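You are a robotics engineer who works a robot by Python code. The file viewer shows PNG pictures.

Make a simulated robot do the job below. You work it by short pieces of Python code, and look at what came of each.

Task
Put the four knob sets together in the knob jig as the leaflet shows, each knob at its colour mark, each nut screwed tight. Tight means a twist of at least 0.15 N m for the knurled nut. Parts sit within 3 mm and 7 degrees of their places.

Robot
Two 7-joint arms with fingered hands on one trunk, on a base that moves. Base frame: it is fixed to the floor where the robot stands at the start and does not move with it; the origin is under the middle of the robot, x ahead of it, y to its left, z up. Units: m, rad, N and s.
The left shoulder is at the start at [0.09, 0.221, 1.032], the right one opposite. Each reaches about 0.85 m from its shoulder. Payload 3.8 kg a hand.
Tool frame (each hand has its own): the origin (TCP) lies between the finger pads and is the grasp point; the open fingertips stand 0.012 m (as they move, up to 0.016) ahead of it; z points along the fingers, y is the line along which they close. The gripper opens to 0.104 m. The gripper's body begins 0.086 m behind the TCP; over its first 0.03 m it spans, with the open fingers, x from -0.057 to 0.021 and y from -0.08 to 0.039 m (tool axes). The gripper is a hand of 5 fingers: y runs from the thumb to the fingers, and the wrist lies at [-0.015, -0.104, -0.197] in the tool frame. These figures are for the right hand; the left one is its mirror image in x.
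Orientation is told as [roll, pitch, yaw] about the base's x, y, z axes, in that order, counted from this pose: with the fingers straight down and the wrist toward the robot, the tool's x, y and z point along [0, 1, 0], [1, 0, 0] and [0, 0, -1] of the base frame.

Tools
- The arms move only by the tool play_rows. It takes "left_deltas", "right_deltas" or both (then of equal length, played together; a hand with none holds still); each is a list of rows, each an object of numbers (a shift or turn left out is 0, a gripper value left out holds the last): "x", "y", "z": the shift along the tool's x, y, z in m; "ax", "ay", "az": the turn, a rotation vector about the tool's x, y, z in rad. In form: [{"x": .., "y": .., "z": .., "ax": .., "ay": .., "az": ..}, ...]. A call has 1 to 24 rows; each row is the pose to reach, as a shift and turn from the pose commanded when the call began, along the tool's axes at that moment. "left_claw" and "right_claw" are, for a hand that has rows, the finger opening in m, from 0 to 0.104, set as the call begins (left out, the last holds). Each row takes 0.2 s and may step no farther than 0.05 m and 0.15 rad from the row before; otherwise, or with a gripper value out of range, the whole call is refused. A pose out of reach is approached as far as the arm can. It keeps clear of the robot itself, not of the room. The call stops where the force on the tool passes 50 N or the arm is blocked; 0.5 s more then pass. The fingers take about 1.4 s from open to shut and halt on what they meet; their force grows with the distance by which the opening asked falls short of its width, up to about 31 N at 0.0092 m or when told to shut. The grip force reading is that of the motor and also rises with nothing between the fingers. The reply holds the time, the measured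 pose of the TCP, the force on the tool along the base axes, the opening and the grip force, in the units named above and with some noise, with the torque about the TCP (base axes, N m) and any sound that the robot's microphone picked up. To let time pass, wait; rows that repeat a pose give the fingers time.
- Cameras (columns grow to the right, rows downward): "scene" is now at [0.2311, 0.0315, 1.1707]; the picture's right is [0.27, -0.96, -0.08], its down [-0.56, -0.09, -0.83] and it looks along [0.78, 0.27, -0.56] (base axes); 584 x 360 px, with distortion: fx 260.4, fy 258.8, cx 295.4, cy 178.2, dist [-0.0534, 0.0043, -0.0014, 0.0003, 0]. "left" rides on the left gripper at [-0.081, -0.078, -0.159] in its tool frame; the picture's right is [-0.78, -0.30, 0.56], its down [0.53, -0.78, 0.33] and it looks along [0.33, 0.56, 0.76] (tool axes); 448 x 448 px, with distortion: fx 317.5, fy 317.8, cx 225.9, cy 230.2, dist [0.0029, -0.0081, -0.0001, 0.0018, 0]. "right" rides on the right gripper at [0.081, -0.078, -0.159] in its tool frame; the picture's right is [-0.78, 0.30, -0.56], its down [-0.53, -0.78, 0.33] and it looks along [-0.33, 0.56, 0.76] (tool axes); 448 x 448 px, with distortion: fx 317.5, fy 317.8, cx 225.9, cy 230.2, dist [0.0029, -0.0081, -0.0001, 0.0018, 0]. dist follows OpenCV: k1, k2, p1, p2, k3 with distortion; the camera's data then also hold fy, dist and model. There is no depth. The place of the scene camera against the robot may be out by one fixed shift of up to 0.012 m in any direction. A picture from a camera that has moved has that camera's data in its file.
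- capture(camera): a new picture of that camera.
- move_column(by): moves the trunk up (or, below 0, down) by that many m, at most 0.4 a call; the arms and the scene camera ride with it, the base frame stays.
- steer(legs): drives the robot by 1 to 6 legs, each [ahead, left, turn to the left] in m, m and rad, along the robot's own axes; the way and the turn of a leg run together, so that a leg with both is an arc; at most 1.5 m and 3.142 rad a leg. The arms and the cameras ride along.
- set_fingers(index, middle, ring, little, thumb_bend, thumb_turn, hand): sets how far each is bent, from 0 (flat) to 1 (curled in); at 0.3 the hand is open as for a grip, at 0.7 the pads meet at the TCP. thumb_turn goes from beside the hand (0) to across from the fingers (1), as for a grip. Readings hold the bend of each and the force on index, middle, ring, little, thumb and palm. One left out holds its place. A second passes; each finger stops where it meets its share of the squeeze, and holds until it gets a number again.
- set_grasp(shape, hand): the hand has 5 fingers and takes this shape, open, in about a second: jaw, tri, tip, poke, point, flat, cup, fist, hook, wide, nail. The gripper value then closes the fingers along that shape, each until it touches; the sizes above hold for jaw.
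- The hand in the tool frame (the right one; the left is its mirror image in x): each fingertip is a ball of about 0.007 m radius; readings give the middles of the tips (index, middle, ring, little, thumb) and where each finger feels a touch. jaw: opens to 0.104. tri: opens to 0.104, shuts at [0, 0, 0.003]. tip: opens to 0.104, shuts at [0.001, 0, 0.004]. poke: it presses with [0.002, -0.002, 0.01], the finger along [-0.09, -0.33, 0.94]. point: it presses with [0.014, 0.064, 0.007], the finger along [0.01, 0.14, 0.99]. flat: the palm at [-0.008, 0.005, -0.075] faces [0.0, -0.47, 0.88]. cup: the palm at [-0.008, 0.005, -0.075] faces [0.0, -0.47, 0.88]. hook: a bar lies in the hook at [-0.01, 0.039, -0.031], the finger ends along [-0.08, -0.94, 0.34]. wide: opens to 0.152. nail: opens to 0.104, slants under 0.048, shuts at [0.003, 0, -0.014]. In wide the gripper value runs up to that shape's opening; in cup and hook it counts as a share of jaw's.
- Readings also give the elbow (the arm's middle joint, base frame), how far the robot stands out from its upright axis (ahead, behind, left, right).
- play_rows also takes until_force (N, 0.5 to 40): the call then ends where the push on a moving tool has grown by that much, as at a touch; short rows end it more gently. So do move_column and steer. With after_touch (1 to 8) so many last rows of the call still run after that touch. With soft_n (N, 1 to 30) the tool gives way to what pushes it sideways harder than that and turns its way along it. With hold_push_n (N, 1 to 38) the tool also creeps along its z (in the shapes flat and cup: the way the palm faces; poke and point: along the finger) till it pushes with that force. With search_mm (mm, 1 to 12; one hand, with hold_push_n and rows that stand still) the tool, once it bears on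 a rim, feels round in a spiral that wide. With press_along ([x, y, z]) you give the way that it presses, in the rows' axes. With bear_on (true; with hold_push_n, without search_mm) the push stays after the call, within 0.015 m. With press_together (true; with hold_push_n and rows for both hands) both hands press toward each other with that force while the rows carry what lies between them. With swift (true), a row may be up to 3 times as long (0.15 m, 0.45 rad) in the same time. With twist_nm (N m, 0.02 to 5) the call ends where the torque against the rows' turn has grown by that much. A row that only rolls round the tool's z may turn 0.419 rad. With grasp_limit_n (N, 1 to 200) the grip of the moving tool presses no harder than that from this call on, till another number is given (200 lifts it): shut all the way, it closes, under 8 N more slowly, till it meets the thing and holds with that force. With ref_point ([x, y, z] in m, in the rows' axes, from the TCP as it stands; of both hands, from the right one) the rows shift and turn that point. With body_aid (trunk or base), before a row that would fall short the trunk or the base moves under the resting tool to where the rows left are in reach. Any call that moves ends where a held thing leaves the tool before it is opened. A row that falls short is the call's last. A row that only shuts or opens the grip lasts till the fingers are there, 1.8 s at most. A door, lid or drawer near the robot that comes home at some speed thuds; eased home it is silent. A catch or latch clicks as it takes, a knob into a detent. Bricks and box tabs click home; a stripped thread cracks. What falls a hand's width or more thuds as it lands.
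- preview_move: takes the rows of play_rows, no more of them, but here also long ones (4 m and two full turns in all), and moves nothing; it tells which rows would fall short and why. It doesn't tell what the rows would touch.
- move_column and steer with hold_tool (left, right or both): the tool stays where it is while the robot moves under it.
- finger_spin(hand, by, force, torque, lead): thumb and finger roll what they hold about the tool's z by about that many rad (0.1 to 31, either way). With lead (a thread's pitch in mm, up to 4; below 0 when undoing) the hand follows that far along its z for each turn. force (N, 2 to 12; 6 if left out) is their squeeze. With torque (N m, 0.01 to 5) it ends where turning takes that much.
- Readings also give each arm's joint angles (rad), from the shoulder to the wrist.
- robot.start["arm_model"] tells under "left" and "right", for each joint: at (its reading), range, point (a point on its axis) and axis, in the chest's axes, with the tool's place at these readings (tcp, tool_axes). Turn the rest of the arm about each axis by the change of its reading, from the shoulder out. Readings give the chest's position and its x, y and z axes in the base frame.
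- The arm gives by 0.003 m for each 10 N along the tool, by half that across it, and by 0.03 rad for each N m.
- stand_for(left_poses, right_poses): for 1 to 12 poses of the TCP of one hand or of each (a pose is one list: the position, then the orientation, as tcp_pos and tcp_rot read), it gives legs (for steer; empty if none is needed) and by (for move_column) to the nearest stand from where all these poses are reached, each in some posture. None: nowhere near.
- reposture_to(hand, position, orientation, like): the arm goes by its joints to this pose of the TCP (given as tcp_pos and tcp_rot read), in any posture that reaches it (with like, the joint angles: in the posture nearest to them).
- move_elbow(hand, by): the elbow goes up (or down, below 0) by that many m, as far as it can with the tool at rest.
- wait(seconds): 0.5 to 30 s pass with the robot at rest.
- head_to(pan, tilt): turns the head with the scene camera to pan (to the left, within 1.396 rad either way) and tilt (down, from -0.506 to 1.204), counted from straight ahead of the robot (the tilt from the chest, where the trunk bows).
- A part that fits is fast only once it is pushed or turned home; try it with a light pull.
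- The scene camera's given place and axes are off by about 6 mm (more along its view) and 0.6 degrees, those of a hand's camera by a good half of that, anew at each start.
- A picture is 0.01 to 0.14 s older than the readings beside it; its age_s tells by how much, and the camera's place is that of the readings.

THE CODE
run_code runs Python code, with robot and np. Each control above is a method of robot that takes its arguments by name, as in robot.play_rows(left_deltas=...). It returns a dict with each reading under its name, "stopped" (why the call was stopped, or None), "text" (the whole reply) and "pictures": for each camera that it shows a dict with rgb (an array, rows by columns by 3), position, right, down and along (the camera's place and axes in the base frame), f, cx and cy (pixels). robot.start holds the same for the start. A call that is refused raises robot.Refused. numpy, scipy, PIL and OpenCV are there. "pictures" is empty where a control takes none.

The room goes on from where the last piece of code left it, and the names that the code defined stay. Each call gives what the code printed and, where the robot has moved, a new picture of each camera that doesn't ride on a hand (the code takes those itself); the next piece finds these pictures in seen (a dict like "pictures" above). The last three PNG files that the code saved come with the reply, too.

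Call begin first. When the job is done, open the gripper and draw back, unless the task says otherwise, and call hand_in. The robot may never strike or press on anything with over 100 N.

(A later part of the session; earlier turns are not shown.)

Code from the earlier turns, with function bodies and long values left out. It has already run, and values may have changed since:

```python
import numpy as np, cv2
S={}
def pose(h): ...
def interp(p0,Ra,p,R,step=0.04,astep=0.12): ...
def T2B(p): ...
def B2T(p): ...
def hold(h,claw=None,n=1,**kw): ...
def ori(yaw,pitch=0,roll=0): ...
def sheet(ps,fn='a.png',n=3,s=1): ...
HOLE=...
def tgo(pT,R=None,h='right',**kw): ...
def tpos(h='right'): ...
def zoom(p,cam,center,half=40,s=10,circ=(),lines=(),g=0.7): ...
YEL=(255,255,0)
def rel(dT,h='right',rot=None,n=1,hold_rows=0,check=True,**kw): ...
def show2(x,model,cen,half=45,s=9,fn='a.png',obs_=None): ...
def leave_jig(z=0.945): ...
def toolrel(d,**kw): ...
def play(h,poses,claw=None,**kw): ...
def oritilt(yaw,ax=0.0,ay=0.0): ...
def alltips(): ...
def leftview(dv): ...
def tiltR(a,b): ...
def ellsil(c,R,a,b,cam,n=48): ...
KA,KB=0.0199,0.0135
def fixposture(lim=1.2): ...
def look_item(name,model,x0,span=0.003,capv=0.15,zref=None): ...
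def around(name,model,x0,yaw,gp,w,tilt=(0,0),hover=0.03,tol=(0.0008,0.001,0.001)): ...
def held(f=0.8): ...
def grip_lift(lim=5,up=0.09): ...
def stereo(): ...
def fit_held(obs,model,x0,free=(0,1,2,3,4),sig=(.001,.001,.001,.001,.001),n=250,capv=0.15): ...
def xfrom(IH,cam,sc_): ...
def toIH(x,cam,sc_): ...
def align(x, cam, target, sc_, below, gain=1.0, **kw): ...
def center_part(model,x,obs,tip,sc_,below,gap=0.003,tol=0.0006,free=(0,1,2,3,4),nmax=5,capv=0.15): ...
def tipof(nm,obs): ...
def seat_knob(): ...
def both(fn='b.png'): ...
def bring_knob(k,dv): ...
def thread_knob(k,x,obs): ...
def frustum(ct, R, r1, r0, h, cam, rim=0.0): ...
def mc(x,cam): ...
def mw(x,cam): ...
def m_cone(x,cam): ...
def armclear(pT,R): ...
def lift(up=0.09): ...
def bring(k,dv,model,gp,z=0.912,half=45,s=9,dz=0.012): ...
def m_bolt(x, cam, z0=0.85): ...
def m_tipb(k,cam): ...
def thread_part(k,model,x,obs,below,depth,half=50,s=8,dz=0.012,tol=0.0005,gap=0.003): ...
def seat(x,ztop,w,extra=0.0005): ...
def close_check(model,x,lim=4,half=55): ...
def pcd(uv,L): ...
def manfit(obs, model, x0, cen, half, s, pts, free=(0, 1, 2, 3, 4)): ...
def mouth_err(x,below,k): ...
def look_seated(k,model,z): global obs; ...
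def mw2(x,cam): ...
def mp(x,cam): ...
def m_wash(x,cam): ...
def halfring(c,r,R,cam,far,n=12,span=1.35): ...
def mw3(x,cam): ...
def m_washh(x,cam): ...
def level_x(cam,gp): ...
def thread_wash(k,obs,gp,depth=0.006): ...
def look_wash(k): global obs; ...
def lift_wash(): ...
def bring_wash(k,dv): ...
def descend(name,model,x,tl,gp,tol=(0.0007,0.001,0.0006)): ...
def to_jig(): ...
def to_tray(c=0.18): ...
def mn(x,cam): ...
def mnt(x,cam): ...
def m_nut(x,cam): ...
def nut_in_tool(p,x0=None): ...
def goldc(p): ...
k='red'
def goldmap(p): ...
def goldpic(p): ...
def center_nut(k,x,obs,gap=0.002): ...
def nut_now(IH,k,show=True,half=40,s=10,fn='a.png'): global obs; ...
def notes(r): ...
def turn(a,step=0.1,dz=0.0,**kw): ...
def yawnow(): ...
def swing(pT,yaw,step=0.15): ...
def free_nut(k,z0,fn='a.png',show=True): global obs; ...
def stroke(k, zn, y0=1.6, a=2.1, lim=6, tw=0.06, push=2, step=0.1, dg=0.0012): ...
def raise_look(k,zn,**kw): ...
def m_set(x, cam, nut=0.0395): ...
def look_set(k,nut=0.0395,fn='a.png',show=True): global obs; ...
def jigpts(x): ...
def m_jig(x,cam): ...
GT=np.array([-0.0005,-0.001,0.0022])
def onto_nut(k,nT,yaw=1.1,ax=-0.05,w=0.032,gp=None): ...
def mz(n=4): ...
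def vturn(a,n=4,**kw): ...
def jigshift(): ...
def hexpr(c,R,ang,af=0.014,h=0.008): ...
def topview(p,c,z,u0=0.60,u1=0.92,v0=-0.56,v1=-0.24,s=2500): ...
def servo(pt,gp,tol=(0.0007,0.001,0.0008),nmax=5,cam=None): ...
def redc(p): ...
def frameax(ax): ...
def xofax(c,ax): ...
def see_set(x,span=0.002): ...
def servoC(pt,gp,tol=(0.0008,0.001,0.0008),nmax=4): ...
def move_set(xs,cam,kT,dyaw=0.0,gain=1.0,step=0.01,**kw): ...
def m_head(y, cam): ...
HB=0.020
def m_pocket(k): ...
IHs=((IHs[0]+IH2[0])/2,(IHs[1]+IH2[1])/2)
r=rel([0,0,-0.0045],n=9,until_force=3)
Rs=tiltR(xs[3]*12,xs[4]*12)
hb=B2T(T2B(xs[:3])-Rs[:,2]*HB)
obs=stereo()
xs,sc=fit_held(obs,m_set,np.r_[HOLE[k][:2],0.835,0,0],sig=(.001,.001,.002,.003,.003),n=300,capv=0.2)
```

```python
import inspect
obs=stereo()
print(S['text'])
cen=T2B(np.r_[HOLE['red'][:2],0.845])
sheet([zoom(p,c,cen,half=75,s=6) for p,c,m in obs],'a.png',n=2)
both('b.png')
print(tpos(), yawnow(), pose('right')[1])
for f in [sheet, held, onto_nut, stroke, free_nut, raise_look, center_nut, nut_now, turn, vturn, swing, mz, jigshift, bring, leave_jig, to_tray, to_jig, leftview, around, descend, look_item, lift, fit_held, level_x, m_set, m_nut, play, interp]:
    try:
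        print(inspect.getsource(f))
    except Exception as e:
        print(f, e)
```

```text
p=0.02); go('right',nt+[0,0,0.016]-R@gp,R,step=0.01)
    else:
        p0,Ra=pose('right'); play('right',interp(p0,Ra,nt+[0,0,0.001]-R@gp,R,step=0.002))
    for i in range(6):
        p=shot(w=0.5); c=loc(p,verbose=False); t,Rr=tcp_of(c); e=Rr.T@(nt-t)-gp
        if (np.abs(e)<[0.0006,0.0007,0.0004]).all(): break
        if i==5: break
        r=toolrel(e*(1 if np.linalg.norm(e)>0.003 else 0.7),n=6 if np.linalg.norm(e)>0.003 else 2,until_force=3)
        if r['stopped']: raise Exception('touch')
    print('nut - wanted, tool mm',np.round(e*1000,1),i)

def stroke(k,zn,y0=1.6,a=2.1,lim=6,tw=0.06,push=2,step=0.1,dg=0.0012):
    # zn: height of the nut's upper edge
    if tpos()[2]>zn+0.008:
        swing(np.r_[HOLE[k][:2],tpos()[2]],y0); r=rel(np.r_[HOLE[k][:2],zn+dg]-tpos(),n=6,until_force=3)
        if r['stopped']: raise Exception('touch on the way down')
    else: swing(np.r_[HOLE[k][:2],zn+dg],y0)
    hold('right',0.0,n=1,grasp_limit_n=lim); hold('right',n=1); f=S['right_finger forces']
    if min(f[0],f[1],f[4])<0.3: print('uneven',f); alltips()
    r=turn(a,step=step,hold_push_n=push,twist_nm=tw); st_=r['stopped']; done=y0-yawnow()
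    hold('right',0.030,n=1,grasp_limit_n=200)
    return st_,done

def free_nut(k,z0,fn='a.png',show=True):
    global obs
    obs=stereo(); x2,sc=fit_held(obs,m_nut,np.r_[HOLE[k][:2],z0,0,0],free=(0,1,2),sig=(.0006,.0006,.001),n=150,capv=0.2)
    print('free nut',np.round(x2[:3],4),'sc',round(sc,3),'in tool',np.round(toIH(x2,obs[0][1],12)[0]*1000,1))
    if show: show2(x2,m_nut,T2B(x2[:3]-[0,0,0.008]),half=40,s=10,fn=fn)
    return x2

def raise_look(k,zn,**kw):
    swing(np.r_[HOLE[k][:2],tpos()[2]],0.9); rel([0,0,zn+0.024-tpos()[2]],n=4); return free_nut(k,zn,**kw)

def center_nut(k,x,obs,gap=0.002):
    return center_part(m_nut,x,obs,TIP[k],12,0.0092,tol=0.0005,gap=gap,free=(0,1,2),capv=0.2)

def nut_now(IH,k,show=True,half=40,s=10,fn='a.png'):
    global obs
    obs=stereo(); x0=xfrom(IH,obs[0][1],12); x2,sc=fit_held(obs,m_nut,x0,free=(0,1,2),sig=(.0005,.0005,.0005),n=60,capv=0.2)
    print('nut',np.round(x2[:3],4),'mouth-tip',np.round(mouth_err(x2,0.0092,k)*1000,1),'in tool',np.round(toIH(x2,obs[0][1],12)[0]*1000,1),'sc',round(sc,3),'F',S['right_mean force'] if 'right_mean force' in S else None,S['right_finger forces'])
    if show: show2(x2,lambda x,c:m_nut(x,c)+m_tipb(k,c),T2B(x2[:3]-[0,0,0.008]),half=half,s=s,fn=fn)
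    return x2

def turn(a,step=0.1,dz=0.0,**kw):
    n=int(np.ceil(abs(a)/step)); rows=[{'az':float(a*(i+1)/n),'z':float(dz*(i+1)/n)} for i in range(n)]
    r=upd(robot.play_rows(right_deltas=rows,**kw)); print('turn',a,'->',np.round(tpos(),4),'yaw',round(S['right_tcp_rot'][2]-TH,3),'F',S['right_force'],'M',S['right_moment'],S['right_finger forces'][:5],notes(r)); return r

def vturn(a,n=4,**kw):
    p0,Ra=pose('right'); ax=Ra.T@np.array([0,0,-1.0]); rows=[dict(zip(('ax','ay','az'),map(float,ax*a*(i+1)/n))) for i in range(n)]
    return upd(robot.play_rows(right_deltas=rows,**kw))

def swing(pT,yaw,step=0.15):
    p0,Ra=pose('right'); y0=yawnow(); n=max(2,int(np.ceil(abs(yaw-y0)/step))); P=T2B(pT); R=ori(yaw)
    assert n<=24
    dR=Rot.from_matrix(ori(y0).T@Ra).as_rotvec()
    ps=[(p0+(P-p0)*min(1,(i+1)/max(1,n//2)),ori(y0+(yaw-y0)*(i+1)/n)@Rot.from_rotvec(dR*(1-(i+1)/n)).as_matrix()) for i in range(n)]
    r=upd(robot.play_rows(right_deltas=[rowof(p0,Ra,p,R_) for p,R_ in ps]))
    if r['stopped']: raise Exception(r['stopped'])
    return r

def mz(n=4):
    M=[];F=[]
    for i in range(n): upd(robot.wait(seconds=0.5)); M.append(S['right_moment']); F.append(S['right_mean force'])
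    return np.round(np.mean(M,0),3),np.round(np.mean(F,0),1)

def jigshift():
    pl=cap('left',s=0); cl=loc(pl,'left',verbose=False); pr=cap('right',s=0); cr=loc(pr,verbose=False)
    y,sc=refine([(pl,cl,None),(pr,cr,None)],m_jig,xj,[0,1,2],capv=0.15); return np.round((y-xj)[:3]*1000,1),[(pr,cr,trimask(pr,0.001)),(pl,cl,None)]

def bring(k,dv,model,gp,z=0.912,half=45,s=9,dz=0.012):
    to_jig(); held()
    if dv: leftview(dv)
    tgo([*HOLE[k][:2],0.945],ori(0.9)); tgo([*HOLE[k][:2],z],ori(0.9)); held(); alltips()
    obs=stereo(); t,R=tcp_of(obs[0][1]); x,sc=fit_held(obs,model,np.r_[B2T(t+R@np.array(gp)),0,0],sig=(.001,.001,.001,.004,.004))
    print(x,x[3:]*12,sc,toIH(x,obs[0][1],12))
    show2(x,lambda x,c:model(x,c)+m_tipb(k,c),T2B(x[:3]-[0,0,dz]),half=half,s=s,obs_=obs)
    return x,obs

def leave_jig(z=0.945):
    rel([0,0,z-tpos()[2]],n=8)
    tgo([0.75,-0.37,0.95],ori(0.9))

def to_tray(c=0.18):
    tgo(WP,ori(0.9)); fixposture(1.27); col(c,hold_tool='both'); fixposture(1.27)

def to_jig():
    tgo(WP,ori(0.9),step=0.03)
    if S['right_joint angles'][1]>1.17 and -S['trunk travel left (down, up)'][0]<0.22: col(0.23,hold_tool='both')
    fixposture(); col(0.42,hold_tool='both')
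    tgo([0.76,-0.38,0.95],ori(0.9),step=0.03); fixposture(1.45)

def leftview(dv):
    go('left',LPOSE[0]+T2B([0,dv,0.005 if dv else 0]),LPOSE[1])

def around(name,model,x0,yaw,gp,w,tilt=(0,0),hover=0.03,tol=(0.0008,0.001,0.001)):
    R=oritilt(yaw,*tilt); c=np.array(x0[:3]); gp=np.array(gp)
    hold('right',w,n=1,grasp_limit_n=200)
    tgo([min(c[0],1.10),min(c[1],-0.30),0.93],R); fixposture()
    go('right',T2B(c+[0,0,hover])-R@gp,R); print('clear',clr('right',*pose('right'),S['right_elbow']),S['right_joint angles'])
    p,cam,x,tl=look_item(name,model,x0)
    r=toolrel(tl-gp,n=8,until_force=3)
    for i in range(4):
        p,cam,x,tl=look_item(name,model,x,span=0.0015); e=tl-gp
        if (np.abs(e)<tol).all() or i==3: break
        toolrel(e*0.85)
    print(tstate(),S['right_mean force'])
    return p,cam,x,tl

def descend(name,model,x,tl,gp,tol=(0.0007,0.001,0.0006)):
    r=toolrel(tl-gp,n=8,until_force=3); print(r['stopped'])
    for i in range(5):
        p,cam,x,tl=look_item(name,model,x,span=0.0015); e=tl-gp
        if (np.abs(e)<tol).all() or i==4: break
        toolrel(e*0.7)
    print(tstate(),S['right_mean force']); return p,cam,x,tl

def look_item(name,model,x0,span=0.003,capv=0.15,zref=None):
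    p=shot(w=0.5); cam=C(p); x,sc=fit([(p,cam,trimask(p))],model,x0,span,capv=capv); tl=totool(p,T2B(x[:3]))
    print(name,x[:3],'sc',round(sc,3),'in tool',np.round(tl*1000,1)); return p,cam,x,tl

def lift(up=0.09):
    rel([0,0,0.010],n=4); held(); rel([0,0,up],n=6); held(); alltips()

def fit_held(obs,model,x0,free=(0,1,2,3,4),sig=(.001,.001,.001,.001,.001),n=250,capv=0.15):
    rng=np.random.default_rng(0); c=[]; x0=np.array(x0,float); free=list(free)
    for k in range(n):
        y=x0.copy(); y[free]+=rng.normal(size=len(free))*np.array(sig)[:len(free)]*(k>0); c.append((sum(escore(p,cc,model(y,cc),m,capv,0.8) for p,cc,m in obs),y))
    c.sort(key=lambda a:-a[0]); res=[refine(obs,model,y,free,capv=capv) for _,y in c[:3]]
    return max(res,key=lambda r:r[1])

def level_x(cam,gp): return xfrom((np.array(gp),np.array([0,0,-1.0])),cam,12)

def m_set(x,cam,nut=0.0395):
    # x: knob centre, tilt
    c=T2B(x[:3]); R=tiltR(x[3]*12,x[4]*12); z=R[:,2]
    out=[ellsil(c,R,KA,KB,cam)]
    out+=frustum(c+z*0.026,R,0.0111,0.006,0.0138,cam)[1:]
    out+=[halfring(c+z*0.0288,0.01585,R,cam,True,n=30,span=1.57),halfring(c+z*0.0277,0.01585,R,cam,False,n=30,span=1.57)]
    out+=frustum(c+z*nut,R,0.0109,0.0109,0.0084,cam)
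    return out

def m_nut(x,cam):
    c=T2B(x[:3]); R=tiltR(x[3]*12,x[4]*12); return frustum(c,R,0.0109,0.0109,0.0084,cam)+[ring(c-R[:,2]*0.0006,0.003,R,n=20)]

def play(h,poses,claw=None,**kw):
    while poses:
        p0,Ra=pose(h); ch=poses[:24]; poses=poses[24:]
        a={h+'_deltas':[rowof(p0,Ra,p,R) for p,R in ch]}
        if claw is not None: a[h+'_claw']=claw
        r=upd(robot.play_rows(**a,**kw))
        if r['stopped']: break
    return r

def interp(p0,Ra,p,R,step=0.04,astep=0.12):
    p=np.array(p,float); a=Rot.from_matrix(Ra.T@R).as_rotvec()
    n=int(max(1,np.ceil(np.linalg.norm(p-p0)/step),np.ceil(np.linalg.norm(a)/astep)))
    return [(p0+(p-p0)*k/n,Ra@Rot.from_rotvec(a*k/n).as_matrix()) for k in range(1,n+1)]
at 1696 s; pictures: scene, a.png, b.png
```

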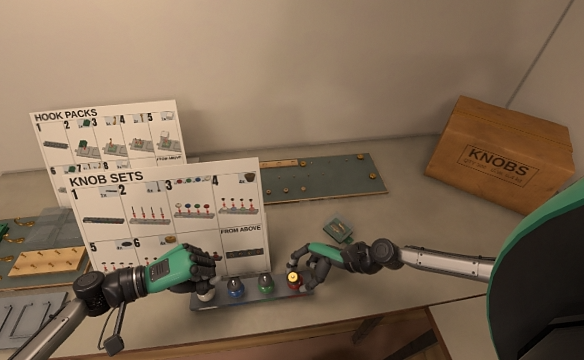

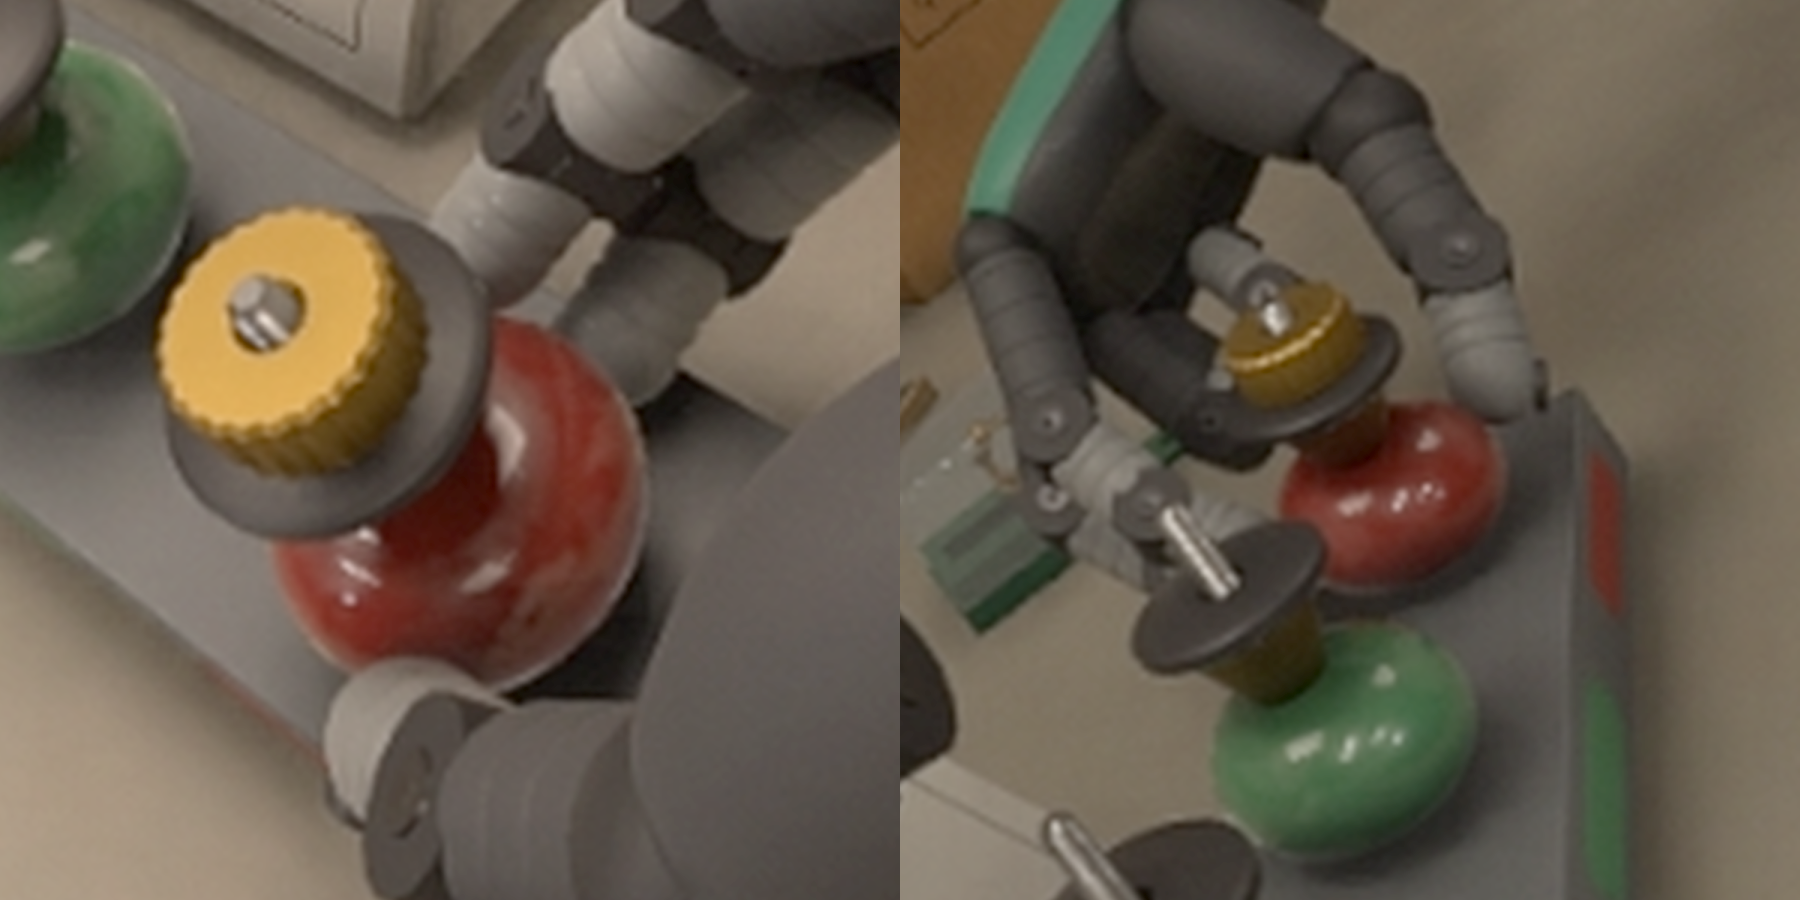

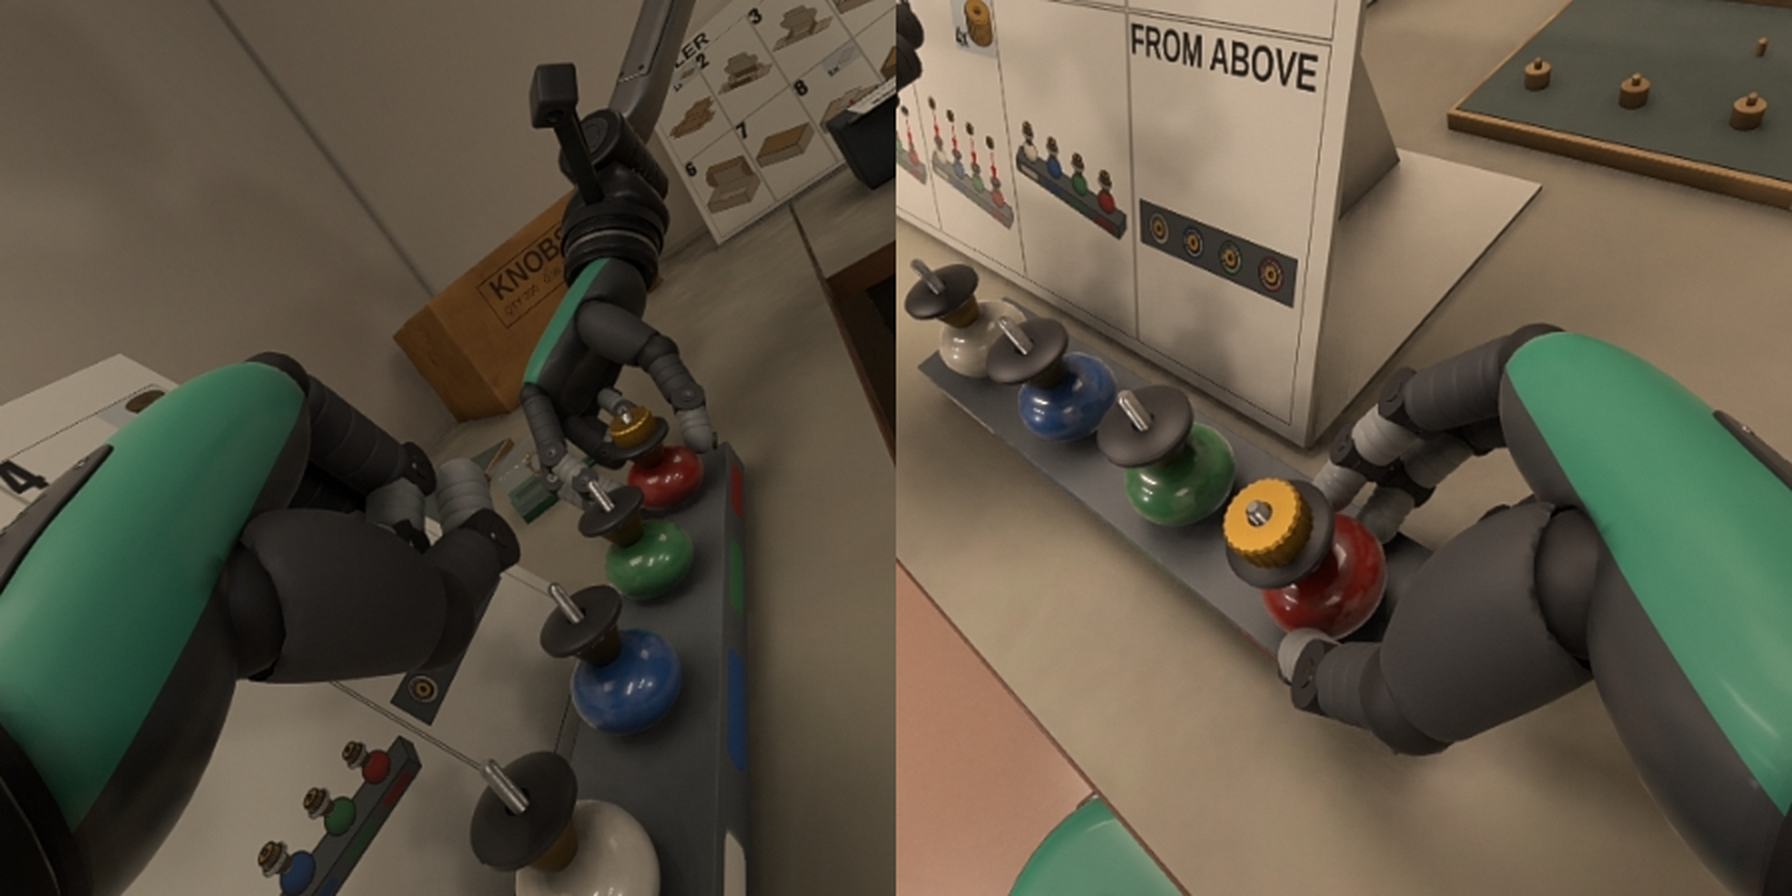

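```python
print('\n'.join(l for l in S['text'].split('\n') if l.startswith('right')))
print(tpos(), yawnow()); print(np.round(np.array([B2T(c) for c in pose('right')[1].T]),3))
xn,sc=fit_held(obs,m_nut,np.r_[HOLE['red'][:2]+[-0.003,0.005],0.873,-0.008,-0.008],sig=(.003,.003,.0015,.006,.006),n=500,capv=0.2)
print(xn,xn[3:]*12,sc)
mk=lambda x,c:[ellsil(T2B(x[:3]),tiltR(xn[3]*12,xn[4]*12),KA,KB,c)]
xk,sc=fit_held(obs,mk,np.r_[HOLE['red'][:2],0.8345,0,0],free=(0,1,2),sig=(.002,.002,.0015),n=300,capv=0.2)
print(xk,sc,(xk[:3]-np.r_[HOLE['red'][:2],0.821])*1000,(xn[:3]-xk[:3])*1000)
sheet([zoom(p,c,T2B(np.r_[HOLE['red'][:2],0.85]),half=60,s=7.5,lines=[(L,YEL) for L in m_nut(xn,c)+mk(xk,c)]+[(np.array([T2B(np.r_[HOLE['red'][:2],0.821]),T2B(np.r_[HOLE['red'][:2],0.877])]),(0,255,255))]) for p,c,m in obs],'a.png',n=2)
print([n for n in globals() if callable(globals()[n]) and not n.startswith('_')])
```

```text
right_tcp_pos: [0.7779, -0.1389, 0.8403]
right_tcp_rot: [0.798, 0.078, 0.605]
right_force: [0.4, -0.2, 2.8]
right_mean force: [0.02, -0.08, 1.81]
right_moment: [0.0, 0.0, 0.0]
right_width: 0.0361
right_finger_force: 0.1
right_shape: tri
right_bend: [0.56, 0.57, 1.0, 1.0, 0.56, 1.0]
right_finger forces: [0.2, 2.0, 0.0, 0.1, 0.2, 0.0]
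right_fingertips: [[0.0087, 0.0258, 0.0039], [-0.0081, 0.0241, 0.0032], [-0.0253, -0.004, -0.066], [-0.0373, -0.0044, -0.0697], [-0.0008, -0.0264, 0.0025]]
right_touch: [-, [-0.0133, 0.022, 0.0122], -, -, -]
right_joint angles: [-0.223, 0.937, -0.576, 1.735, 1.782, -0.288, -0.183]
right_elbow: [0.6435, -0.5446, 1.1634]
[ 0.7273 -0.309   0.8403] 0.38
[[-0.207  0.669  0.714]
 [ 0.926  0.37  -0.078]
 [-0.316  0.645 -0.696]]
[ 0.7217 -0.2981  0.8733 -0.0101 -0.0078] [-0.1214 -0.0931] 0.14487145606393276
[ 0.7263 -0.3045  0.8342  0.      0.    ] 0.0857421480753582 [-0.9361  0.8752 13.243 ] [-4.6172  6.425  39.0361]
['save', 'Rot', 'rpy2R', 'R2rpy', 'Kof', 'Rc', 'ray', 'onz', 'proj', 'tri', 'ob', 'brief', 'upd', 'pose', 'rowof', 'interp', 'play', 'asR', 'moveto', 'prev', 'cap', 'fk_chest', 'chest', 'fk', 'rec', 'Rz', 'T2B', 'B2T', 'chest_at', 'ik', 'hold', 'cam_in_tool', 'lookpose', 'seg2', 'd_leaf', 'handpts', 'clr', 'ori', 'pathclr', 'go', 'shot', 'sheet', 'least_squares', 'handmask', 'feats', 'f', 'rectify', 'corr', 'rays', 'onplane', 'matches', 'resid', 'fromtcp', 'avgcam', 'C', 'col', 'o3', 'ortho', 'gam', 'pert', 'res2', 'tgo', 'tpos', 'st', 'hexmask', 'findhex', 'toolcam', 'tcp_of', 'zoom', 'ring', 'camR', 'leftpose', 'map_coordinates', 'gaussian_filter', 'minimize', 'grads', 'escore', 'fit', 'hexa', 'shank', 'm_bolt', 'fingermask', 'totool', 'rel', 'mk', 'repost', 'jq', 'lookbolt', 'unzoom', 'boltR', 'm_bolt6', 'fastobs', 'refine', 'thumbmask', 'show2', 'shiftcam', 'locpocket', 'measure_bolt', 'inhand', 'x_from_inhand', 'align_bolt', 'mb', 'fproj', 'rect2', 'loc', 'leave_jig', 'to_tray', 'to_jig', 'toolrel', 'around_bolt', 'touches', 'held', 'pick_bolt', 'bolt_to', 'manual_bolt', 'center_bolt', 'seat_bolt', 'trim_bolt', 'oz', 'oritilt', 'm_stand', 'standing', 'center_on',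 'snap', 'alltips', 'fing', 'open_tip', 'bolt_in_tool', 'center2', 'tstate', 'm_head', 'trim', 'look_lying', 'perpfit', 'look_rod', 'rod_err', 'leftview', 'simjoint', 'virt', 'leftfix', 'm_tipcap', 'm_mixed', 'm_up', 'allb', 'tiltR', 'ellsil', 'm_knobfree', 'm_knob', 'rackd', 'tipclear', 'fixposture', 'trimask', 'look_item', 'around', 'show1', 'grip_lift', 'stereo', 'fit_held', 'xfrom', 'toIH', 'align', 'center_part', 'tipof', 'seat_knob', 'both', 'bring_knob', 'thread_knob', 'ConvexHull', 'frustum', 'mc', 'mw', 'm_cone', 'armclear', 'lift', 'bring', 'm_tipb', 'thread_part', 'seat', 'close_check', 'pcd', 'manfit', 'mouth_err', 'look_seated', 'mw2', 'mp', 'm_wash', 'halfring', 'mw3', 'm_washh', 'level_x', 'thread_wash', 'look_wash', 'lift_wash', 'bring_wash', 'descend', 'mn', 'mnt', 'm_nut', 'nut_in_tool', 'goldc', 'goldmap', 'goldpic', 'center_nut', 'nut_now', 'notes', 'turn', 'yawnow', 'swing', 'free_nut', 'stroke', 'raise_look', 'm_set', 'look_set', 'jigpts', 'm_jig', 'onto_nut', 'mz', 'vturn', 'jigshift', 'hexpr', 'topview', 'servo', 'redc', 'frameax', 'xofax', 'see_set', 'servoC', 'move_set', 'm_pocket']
at 1696 s; pictures: a.png
```

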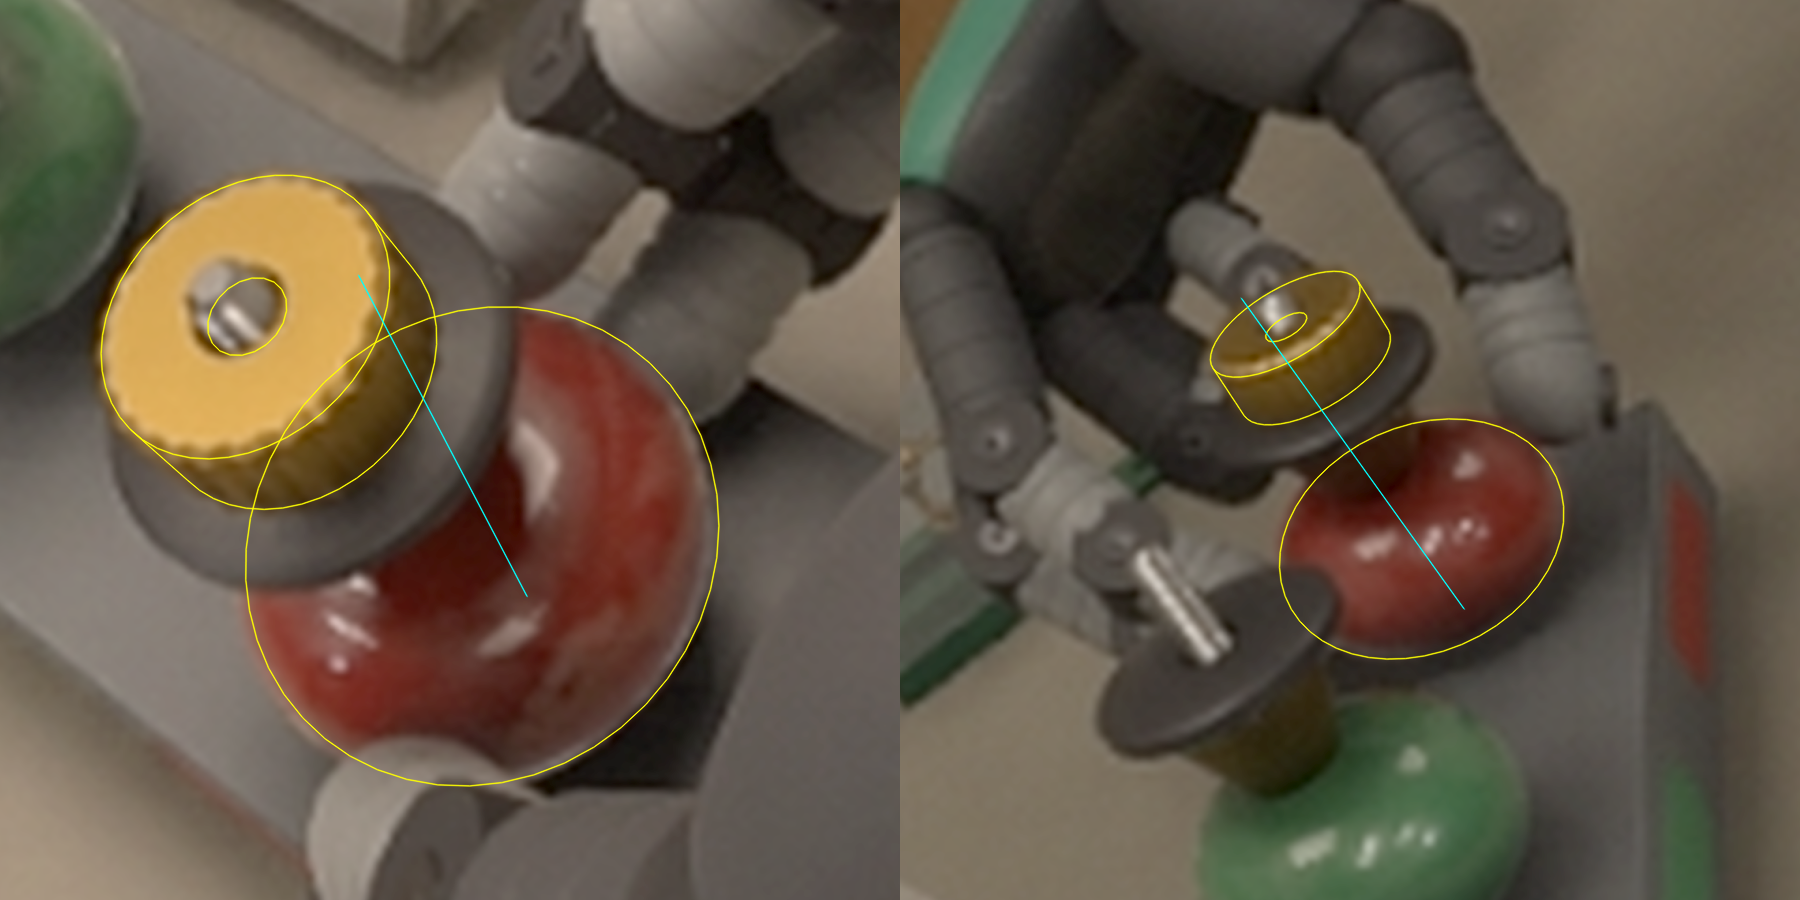

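```python
r=rel([0,0,0.0025],n=3); alltips(); print(S['right_finger forces'],tpos())
hold('right',0.044,n=2,grasp_limit_n=200); alltips(); print(S['right_finger forces'],tpos())
def lean(k,x0=None,show=True,nutz=0.873):
    global obs
    obs=stereo()
    x0=np.r_[HOLE[k][:2],nutz,0,0] if x0 is None else np.array(x0)
    xn,sc=fit_held(obs,m_nut,x0,sig=(.002,.002,.001,.004,.004),n=350,capv=0.2)
    mk=lambda x,c:[ellsil(T2B(x[:3]),tiltR(xn[3]*12,xn[4]*12),KA,KB,c)]
    xk,sck=fit_held(obs,mk,np.r_[HOLE[k][:2],0.834,0,0],free=(0,1,2),sig=(.001,.001,.001),n=150,capv=0.2)
    d=xn[:3]-xk[:3]
    print(k,'nut',np.round(xn[:3],4),round(sc,3),'nut-hole',np.round((xn[:2]-HOLE[k][:2])*1000,1),'knob-hole',np.round((xk[:3]-np.r_[HOLE[k][:2],0.821])*1000,1),round(sck,3),'lean deg',round(np.degrees(np.arctan2(np.hypot(*d[:2]),d[2])),1))
    if show: sheet([zoom(p,c,T2B(np.r_[HOLE[k][:2],0.85]),half=60,s=7.5,lines=[(L,YEL) for L in m_nut(xn,c)+mk(xk,c)]+[(np.array([T2B(np.r_[HOLE[k][:2],0.821]),T2B(np.r_[HOLE[k][:2],0.877])]),(0,255,255))]) for p,c,m in obs],'a.png',n=2)
    return xn,xk
xn,xk=lean('red',xn)
```

```text
no touch tips [0.0092, 0.024, 0.0037] [-0.0082, 0.0254, 0.0034] [-0.0008, -0.0264, 0.0025]
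[0.0, 0.2, 0.0, 0.1, 0.1, 0.0] [ 0.7275 -0.3096  0.842 ]
   no touch tips [0.0084, 0.0285, 0.0036] [-0.0079, 0.0287, 0.0034] [0.0002, -0.0296, 0.003]
[0.0, 0.1, 0.0, 0.1, 0.0, 0.0] [ 0.7274 -0.3096  0.842 ]
red nut [ 0.7253 -0.2995  0.875 ] 0.103 nut-hole [-1.9  6. ] knob-hole [ 1.  -0.1 12.6] 0.085 lean deg 9.2
at 1699 s; pictures: scene, a.png
```

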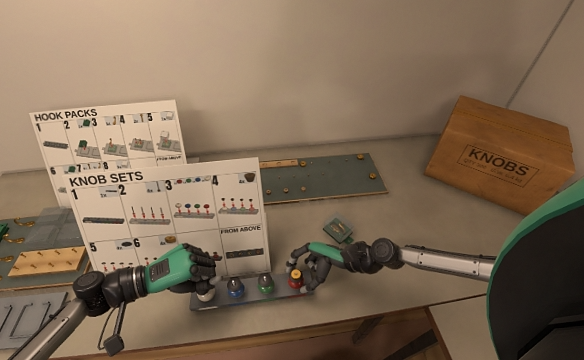

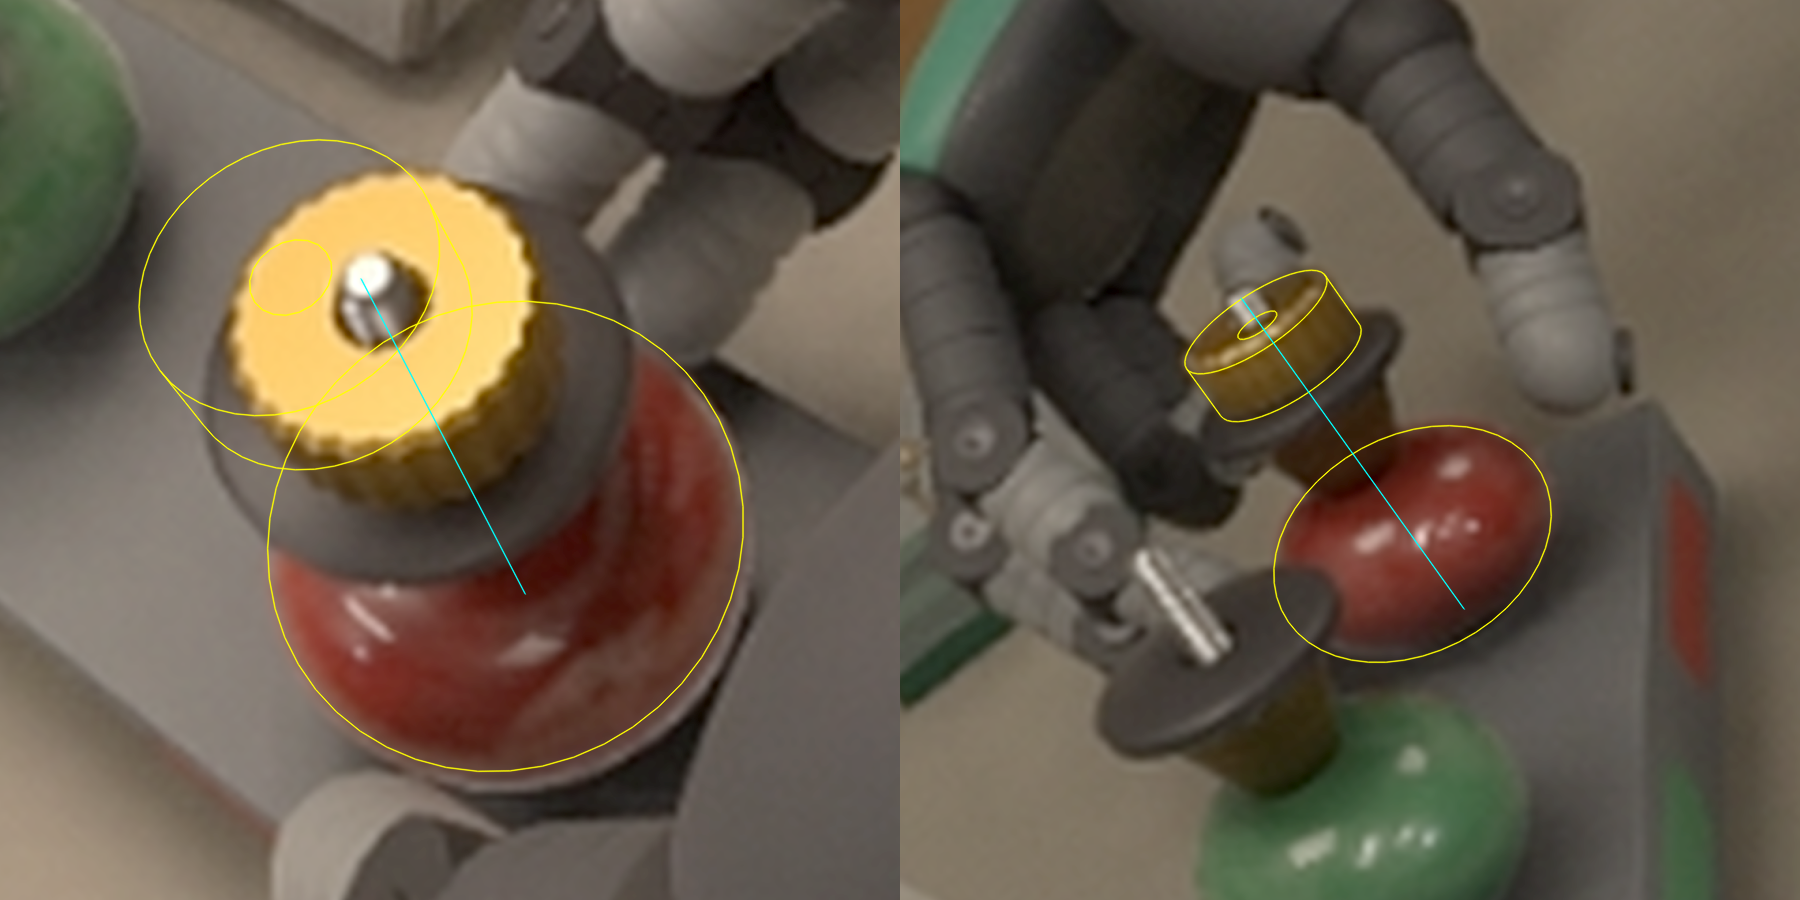

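```python
hold('right',0.052,n=2,grasp_limit_n=200); alltips()
xn,xk=lean('red')
r=toolrel([0,0,-0.03],n=8,until_force=3); print(r['stopped'],tpos(),S['right_joint angles']); alltips()
r=rel([0,-0.015,0.05],n=6,until_force=4); print(r['stopped'],tpos(),S['right_joint angles']); alltips()
both('b.png')
```

```text
no touch tips [0.0092, 0.0326, 0.0038] [-0.0079, 0.0329, 0.003] [-0.0011, -0.0334, 0.0033]
red nut [ 0.7274 -0.3058  0.8729] 0.15 nut-hole [ 0.2 -0.4] knob-hole [ 1.2 -0.4 12.4] 0.097 lean deg 1.5
None [ 0.7367 -0.3289  0.8623] [-0.276, 1.012, -0.501, 1.789, 1.843, -0.312, -0.188]
   no touch tips [0.0092, 0.0326, 0.0038] [-0.0079, 0.0329, 0.003] [-0.0011, -0.0334, 0.0033]
None [ 0.7362 -0.3438  0.9128] [-0.389, 1.196, -0.393, 1.951, 1.902, -0.267, -0.106]
   no touch tips [0.0092, 0.0326, 0.0038] [-0.0079, 0.0329, 0.003] [-0.0011, -0.0334, 0.0033]
at 1705 s; pictures: scene, a.png, b.png
```

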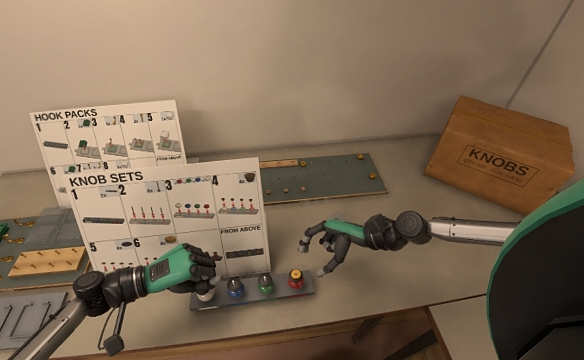

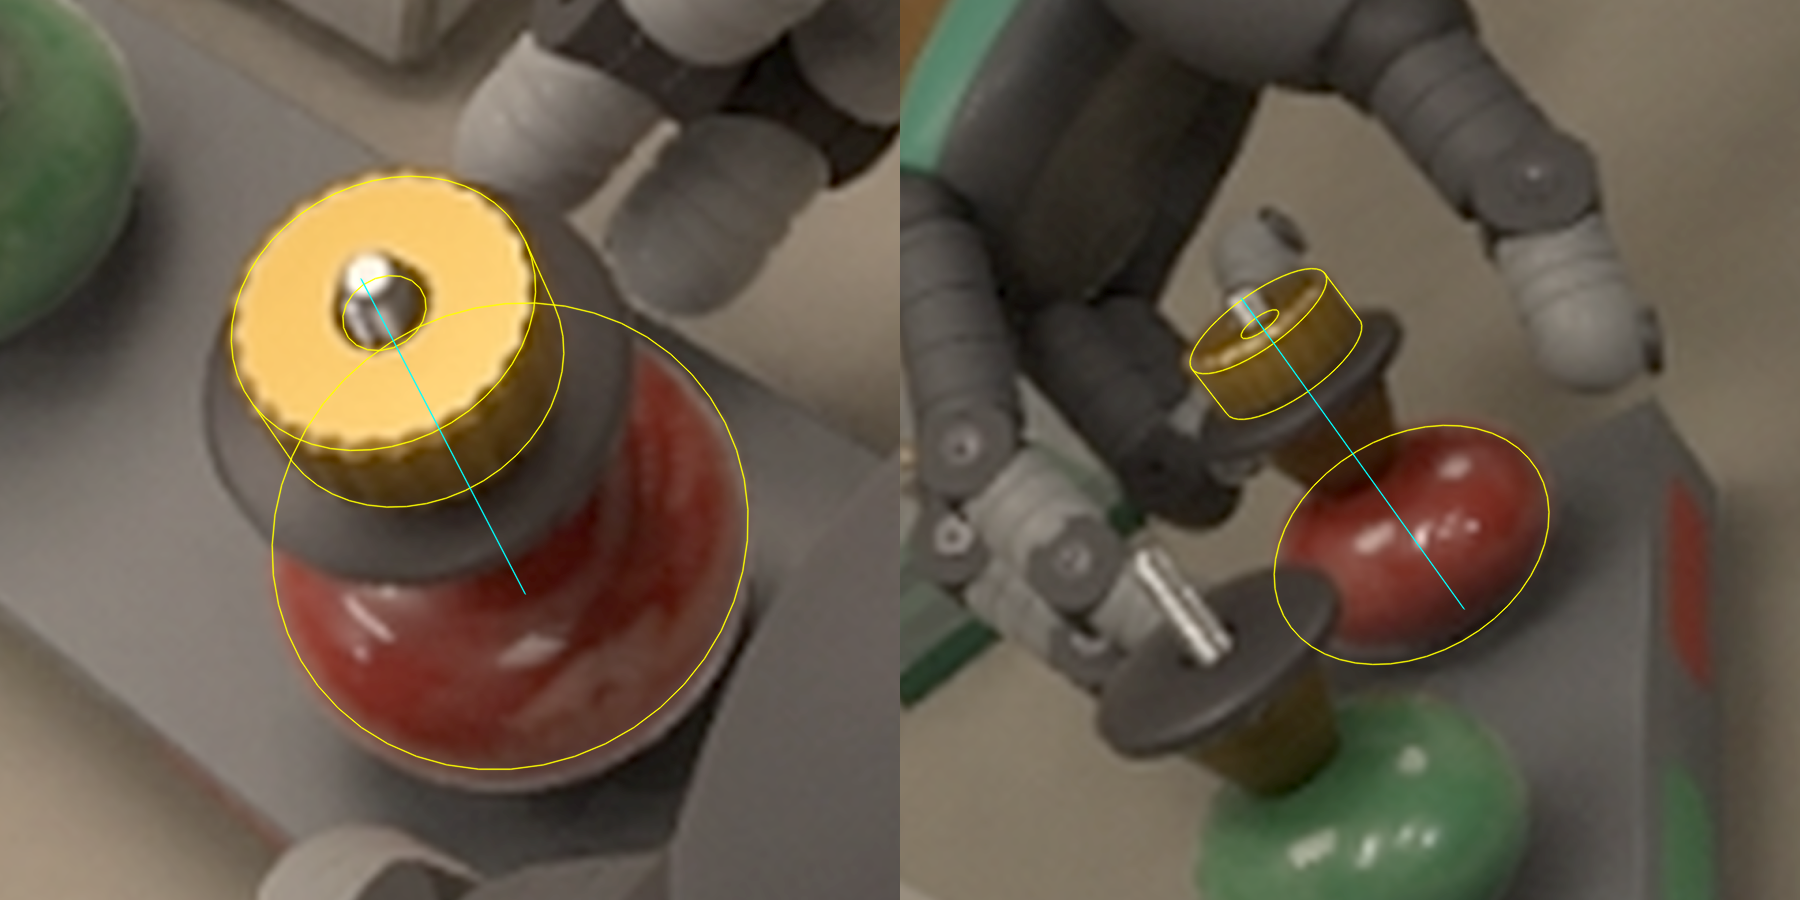

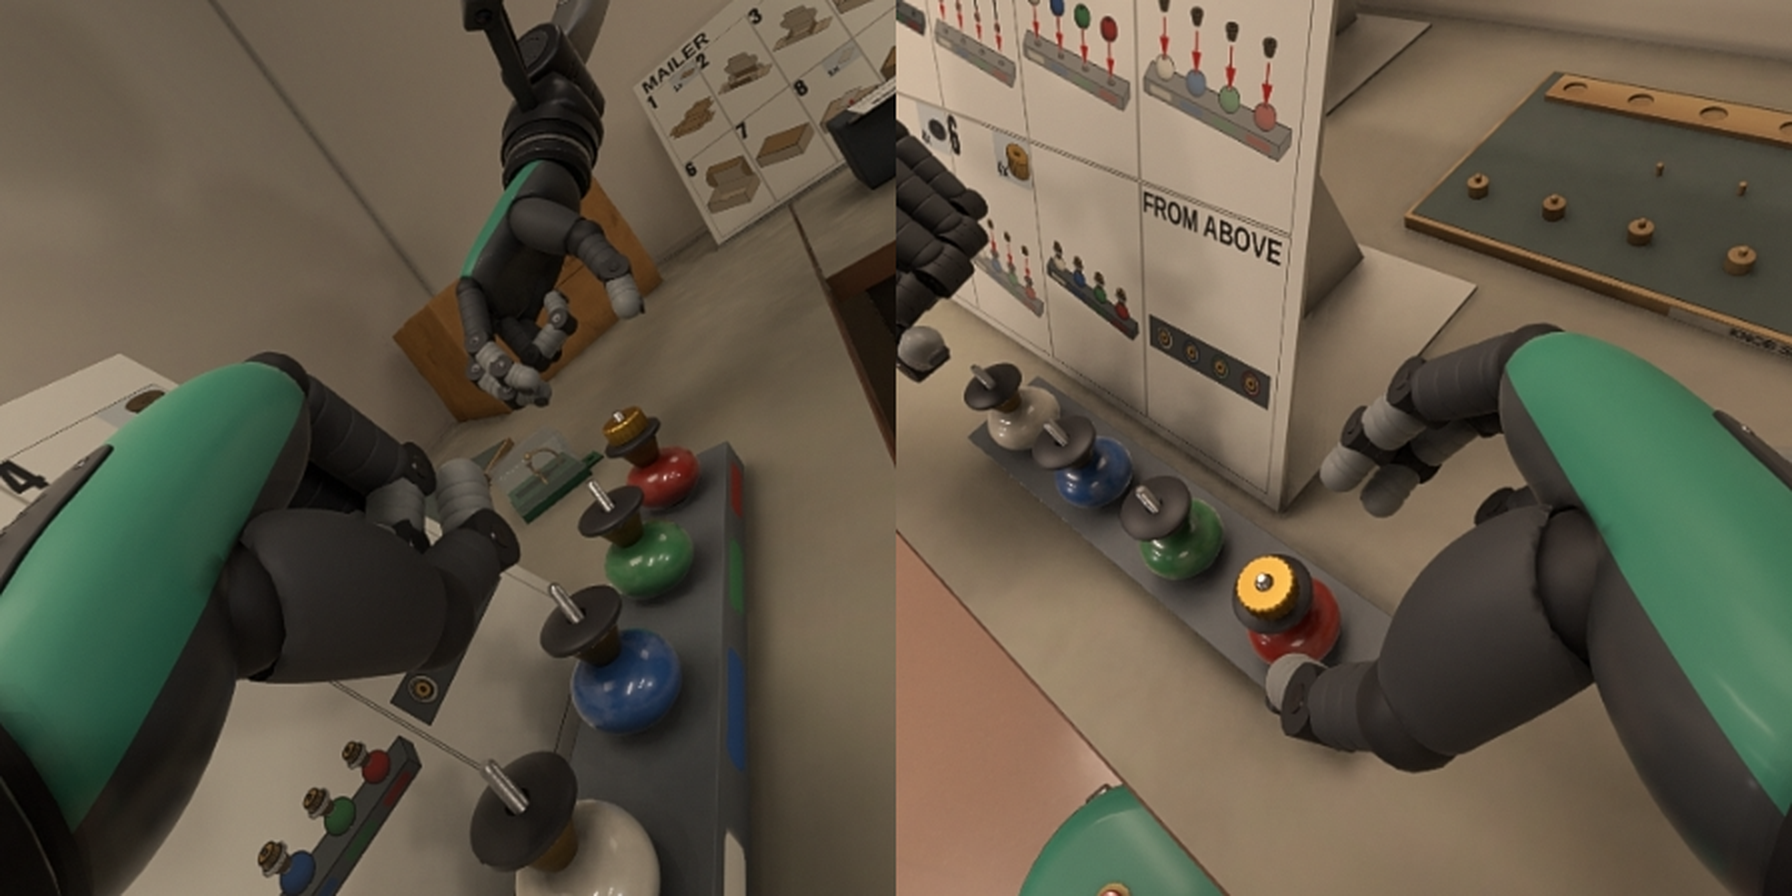

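```python
rel([0,0,0.03],n=3)
tgo([0.745,-0.35,0.945],oritilt(0.6,0,0)); print(S['right_joint angles'])
tgo([0.745,-0.35,0.945],ori(0.9)); fixposture(1.45); print(S['right_joint angles'],S['right_elbow'])
tgo([*(HOLE['red'][:2]+[0.008,-0.02]),0.915],ori(0.9))
xs,xn=look_set('red'); print(jigshift()[0])
print(GT)
```

```text
[-0.234, 1.189, -0.473, 2.339, 0.328, -0.873, 0.806]
[-0.112, 1.307, -0.56, 2.272, 0.646, -0.656, 0.428] [0.6968, -0.5775, 1.2598]
red knob-hole mm [ 0.3 -1.3 12.9] tilt [-0.021 -0.   ] sc 0.121 nut [ 0.7277 -0.3064  0.873 ] [ 0.5 -0.9] 0.147
[-0.  -0.1  0.2]
[-0.0005 -0.001   0.0022]
at 1711 s; pictures: scene, a.png
```

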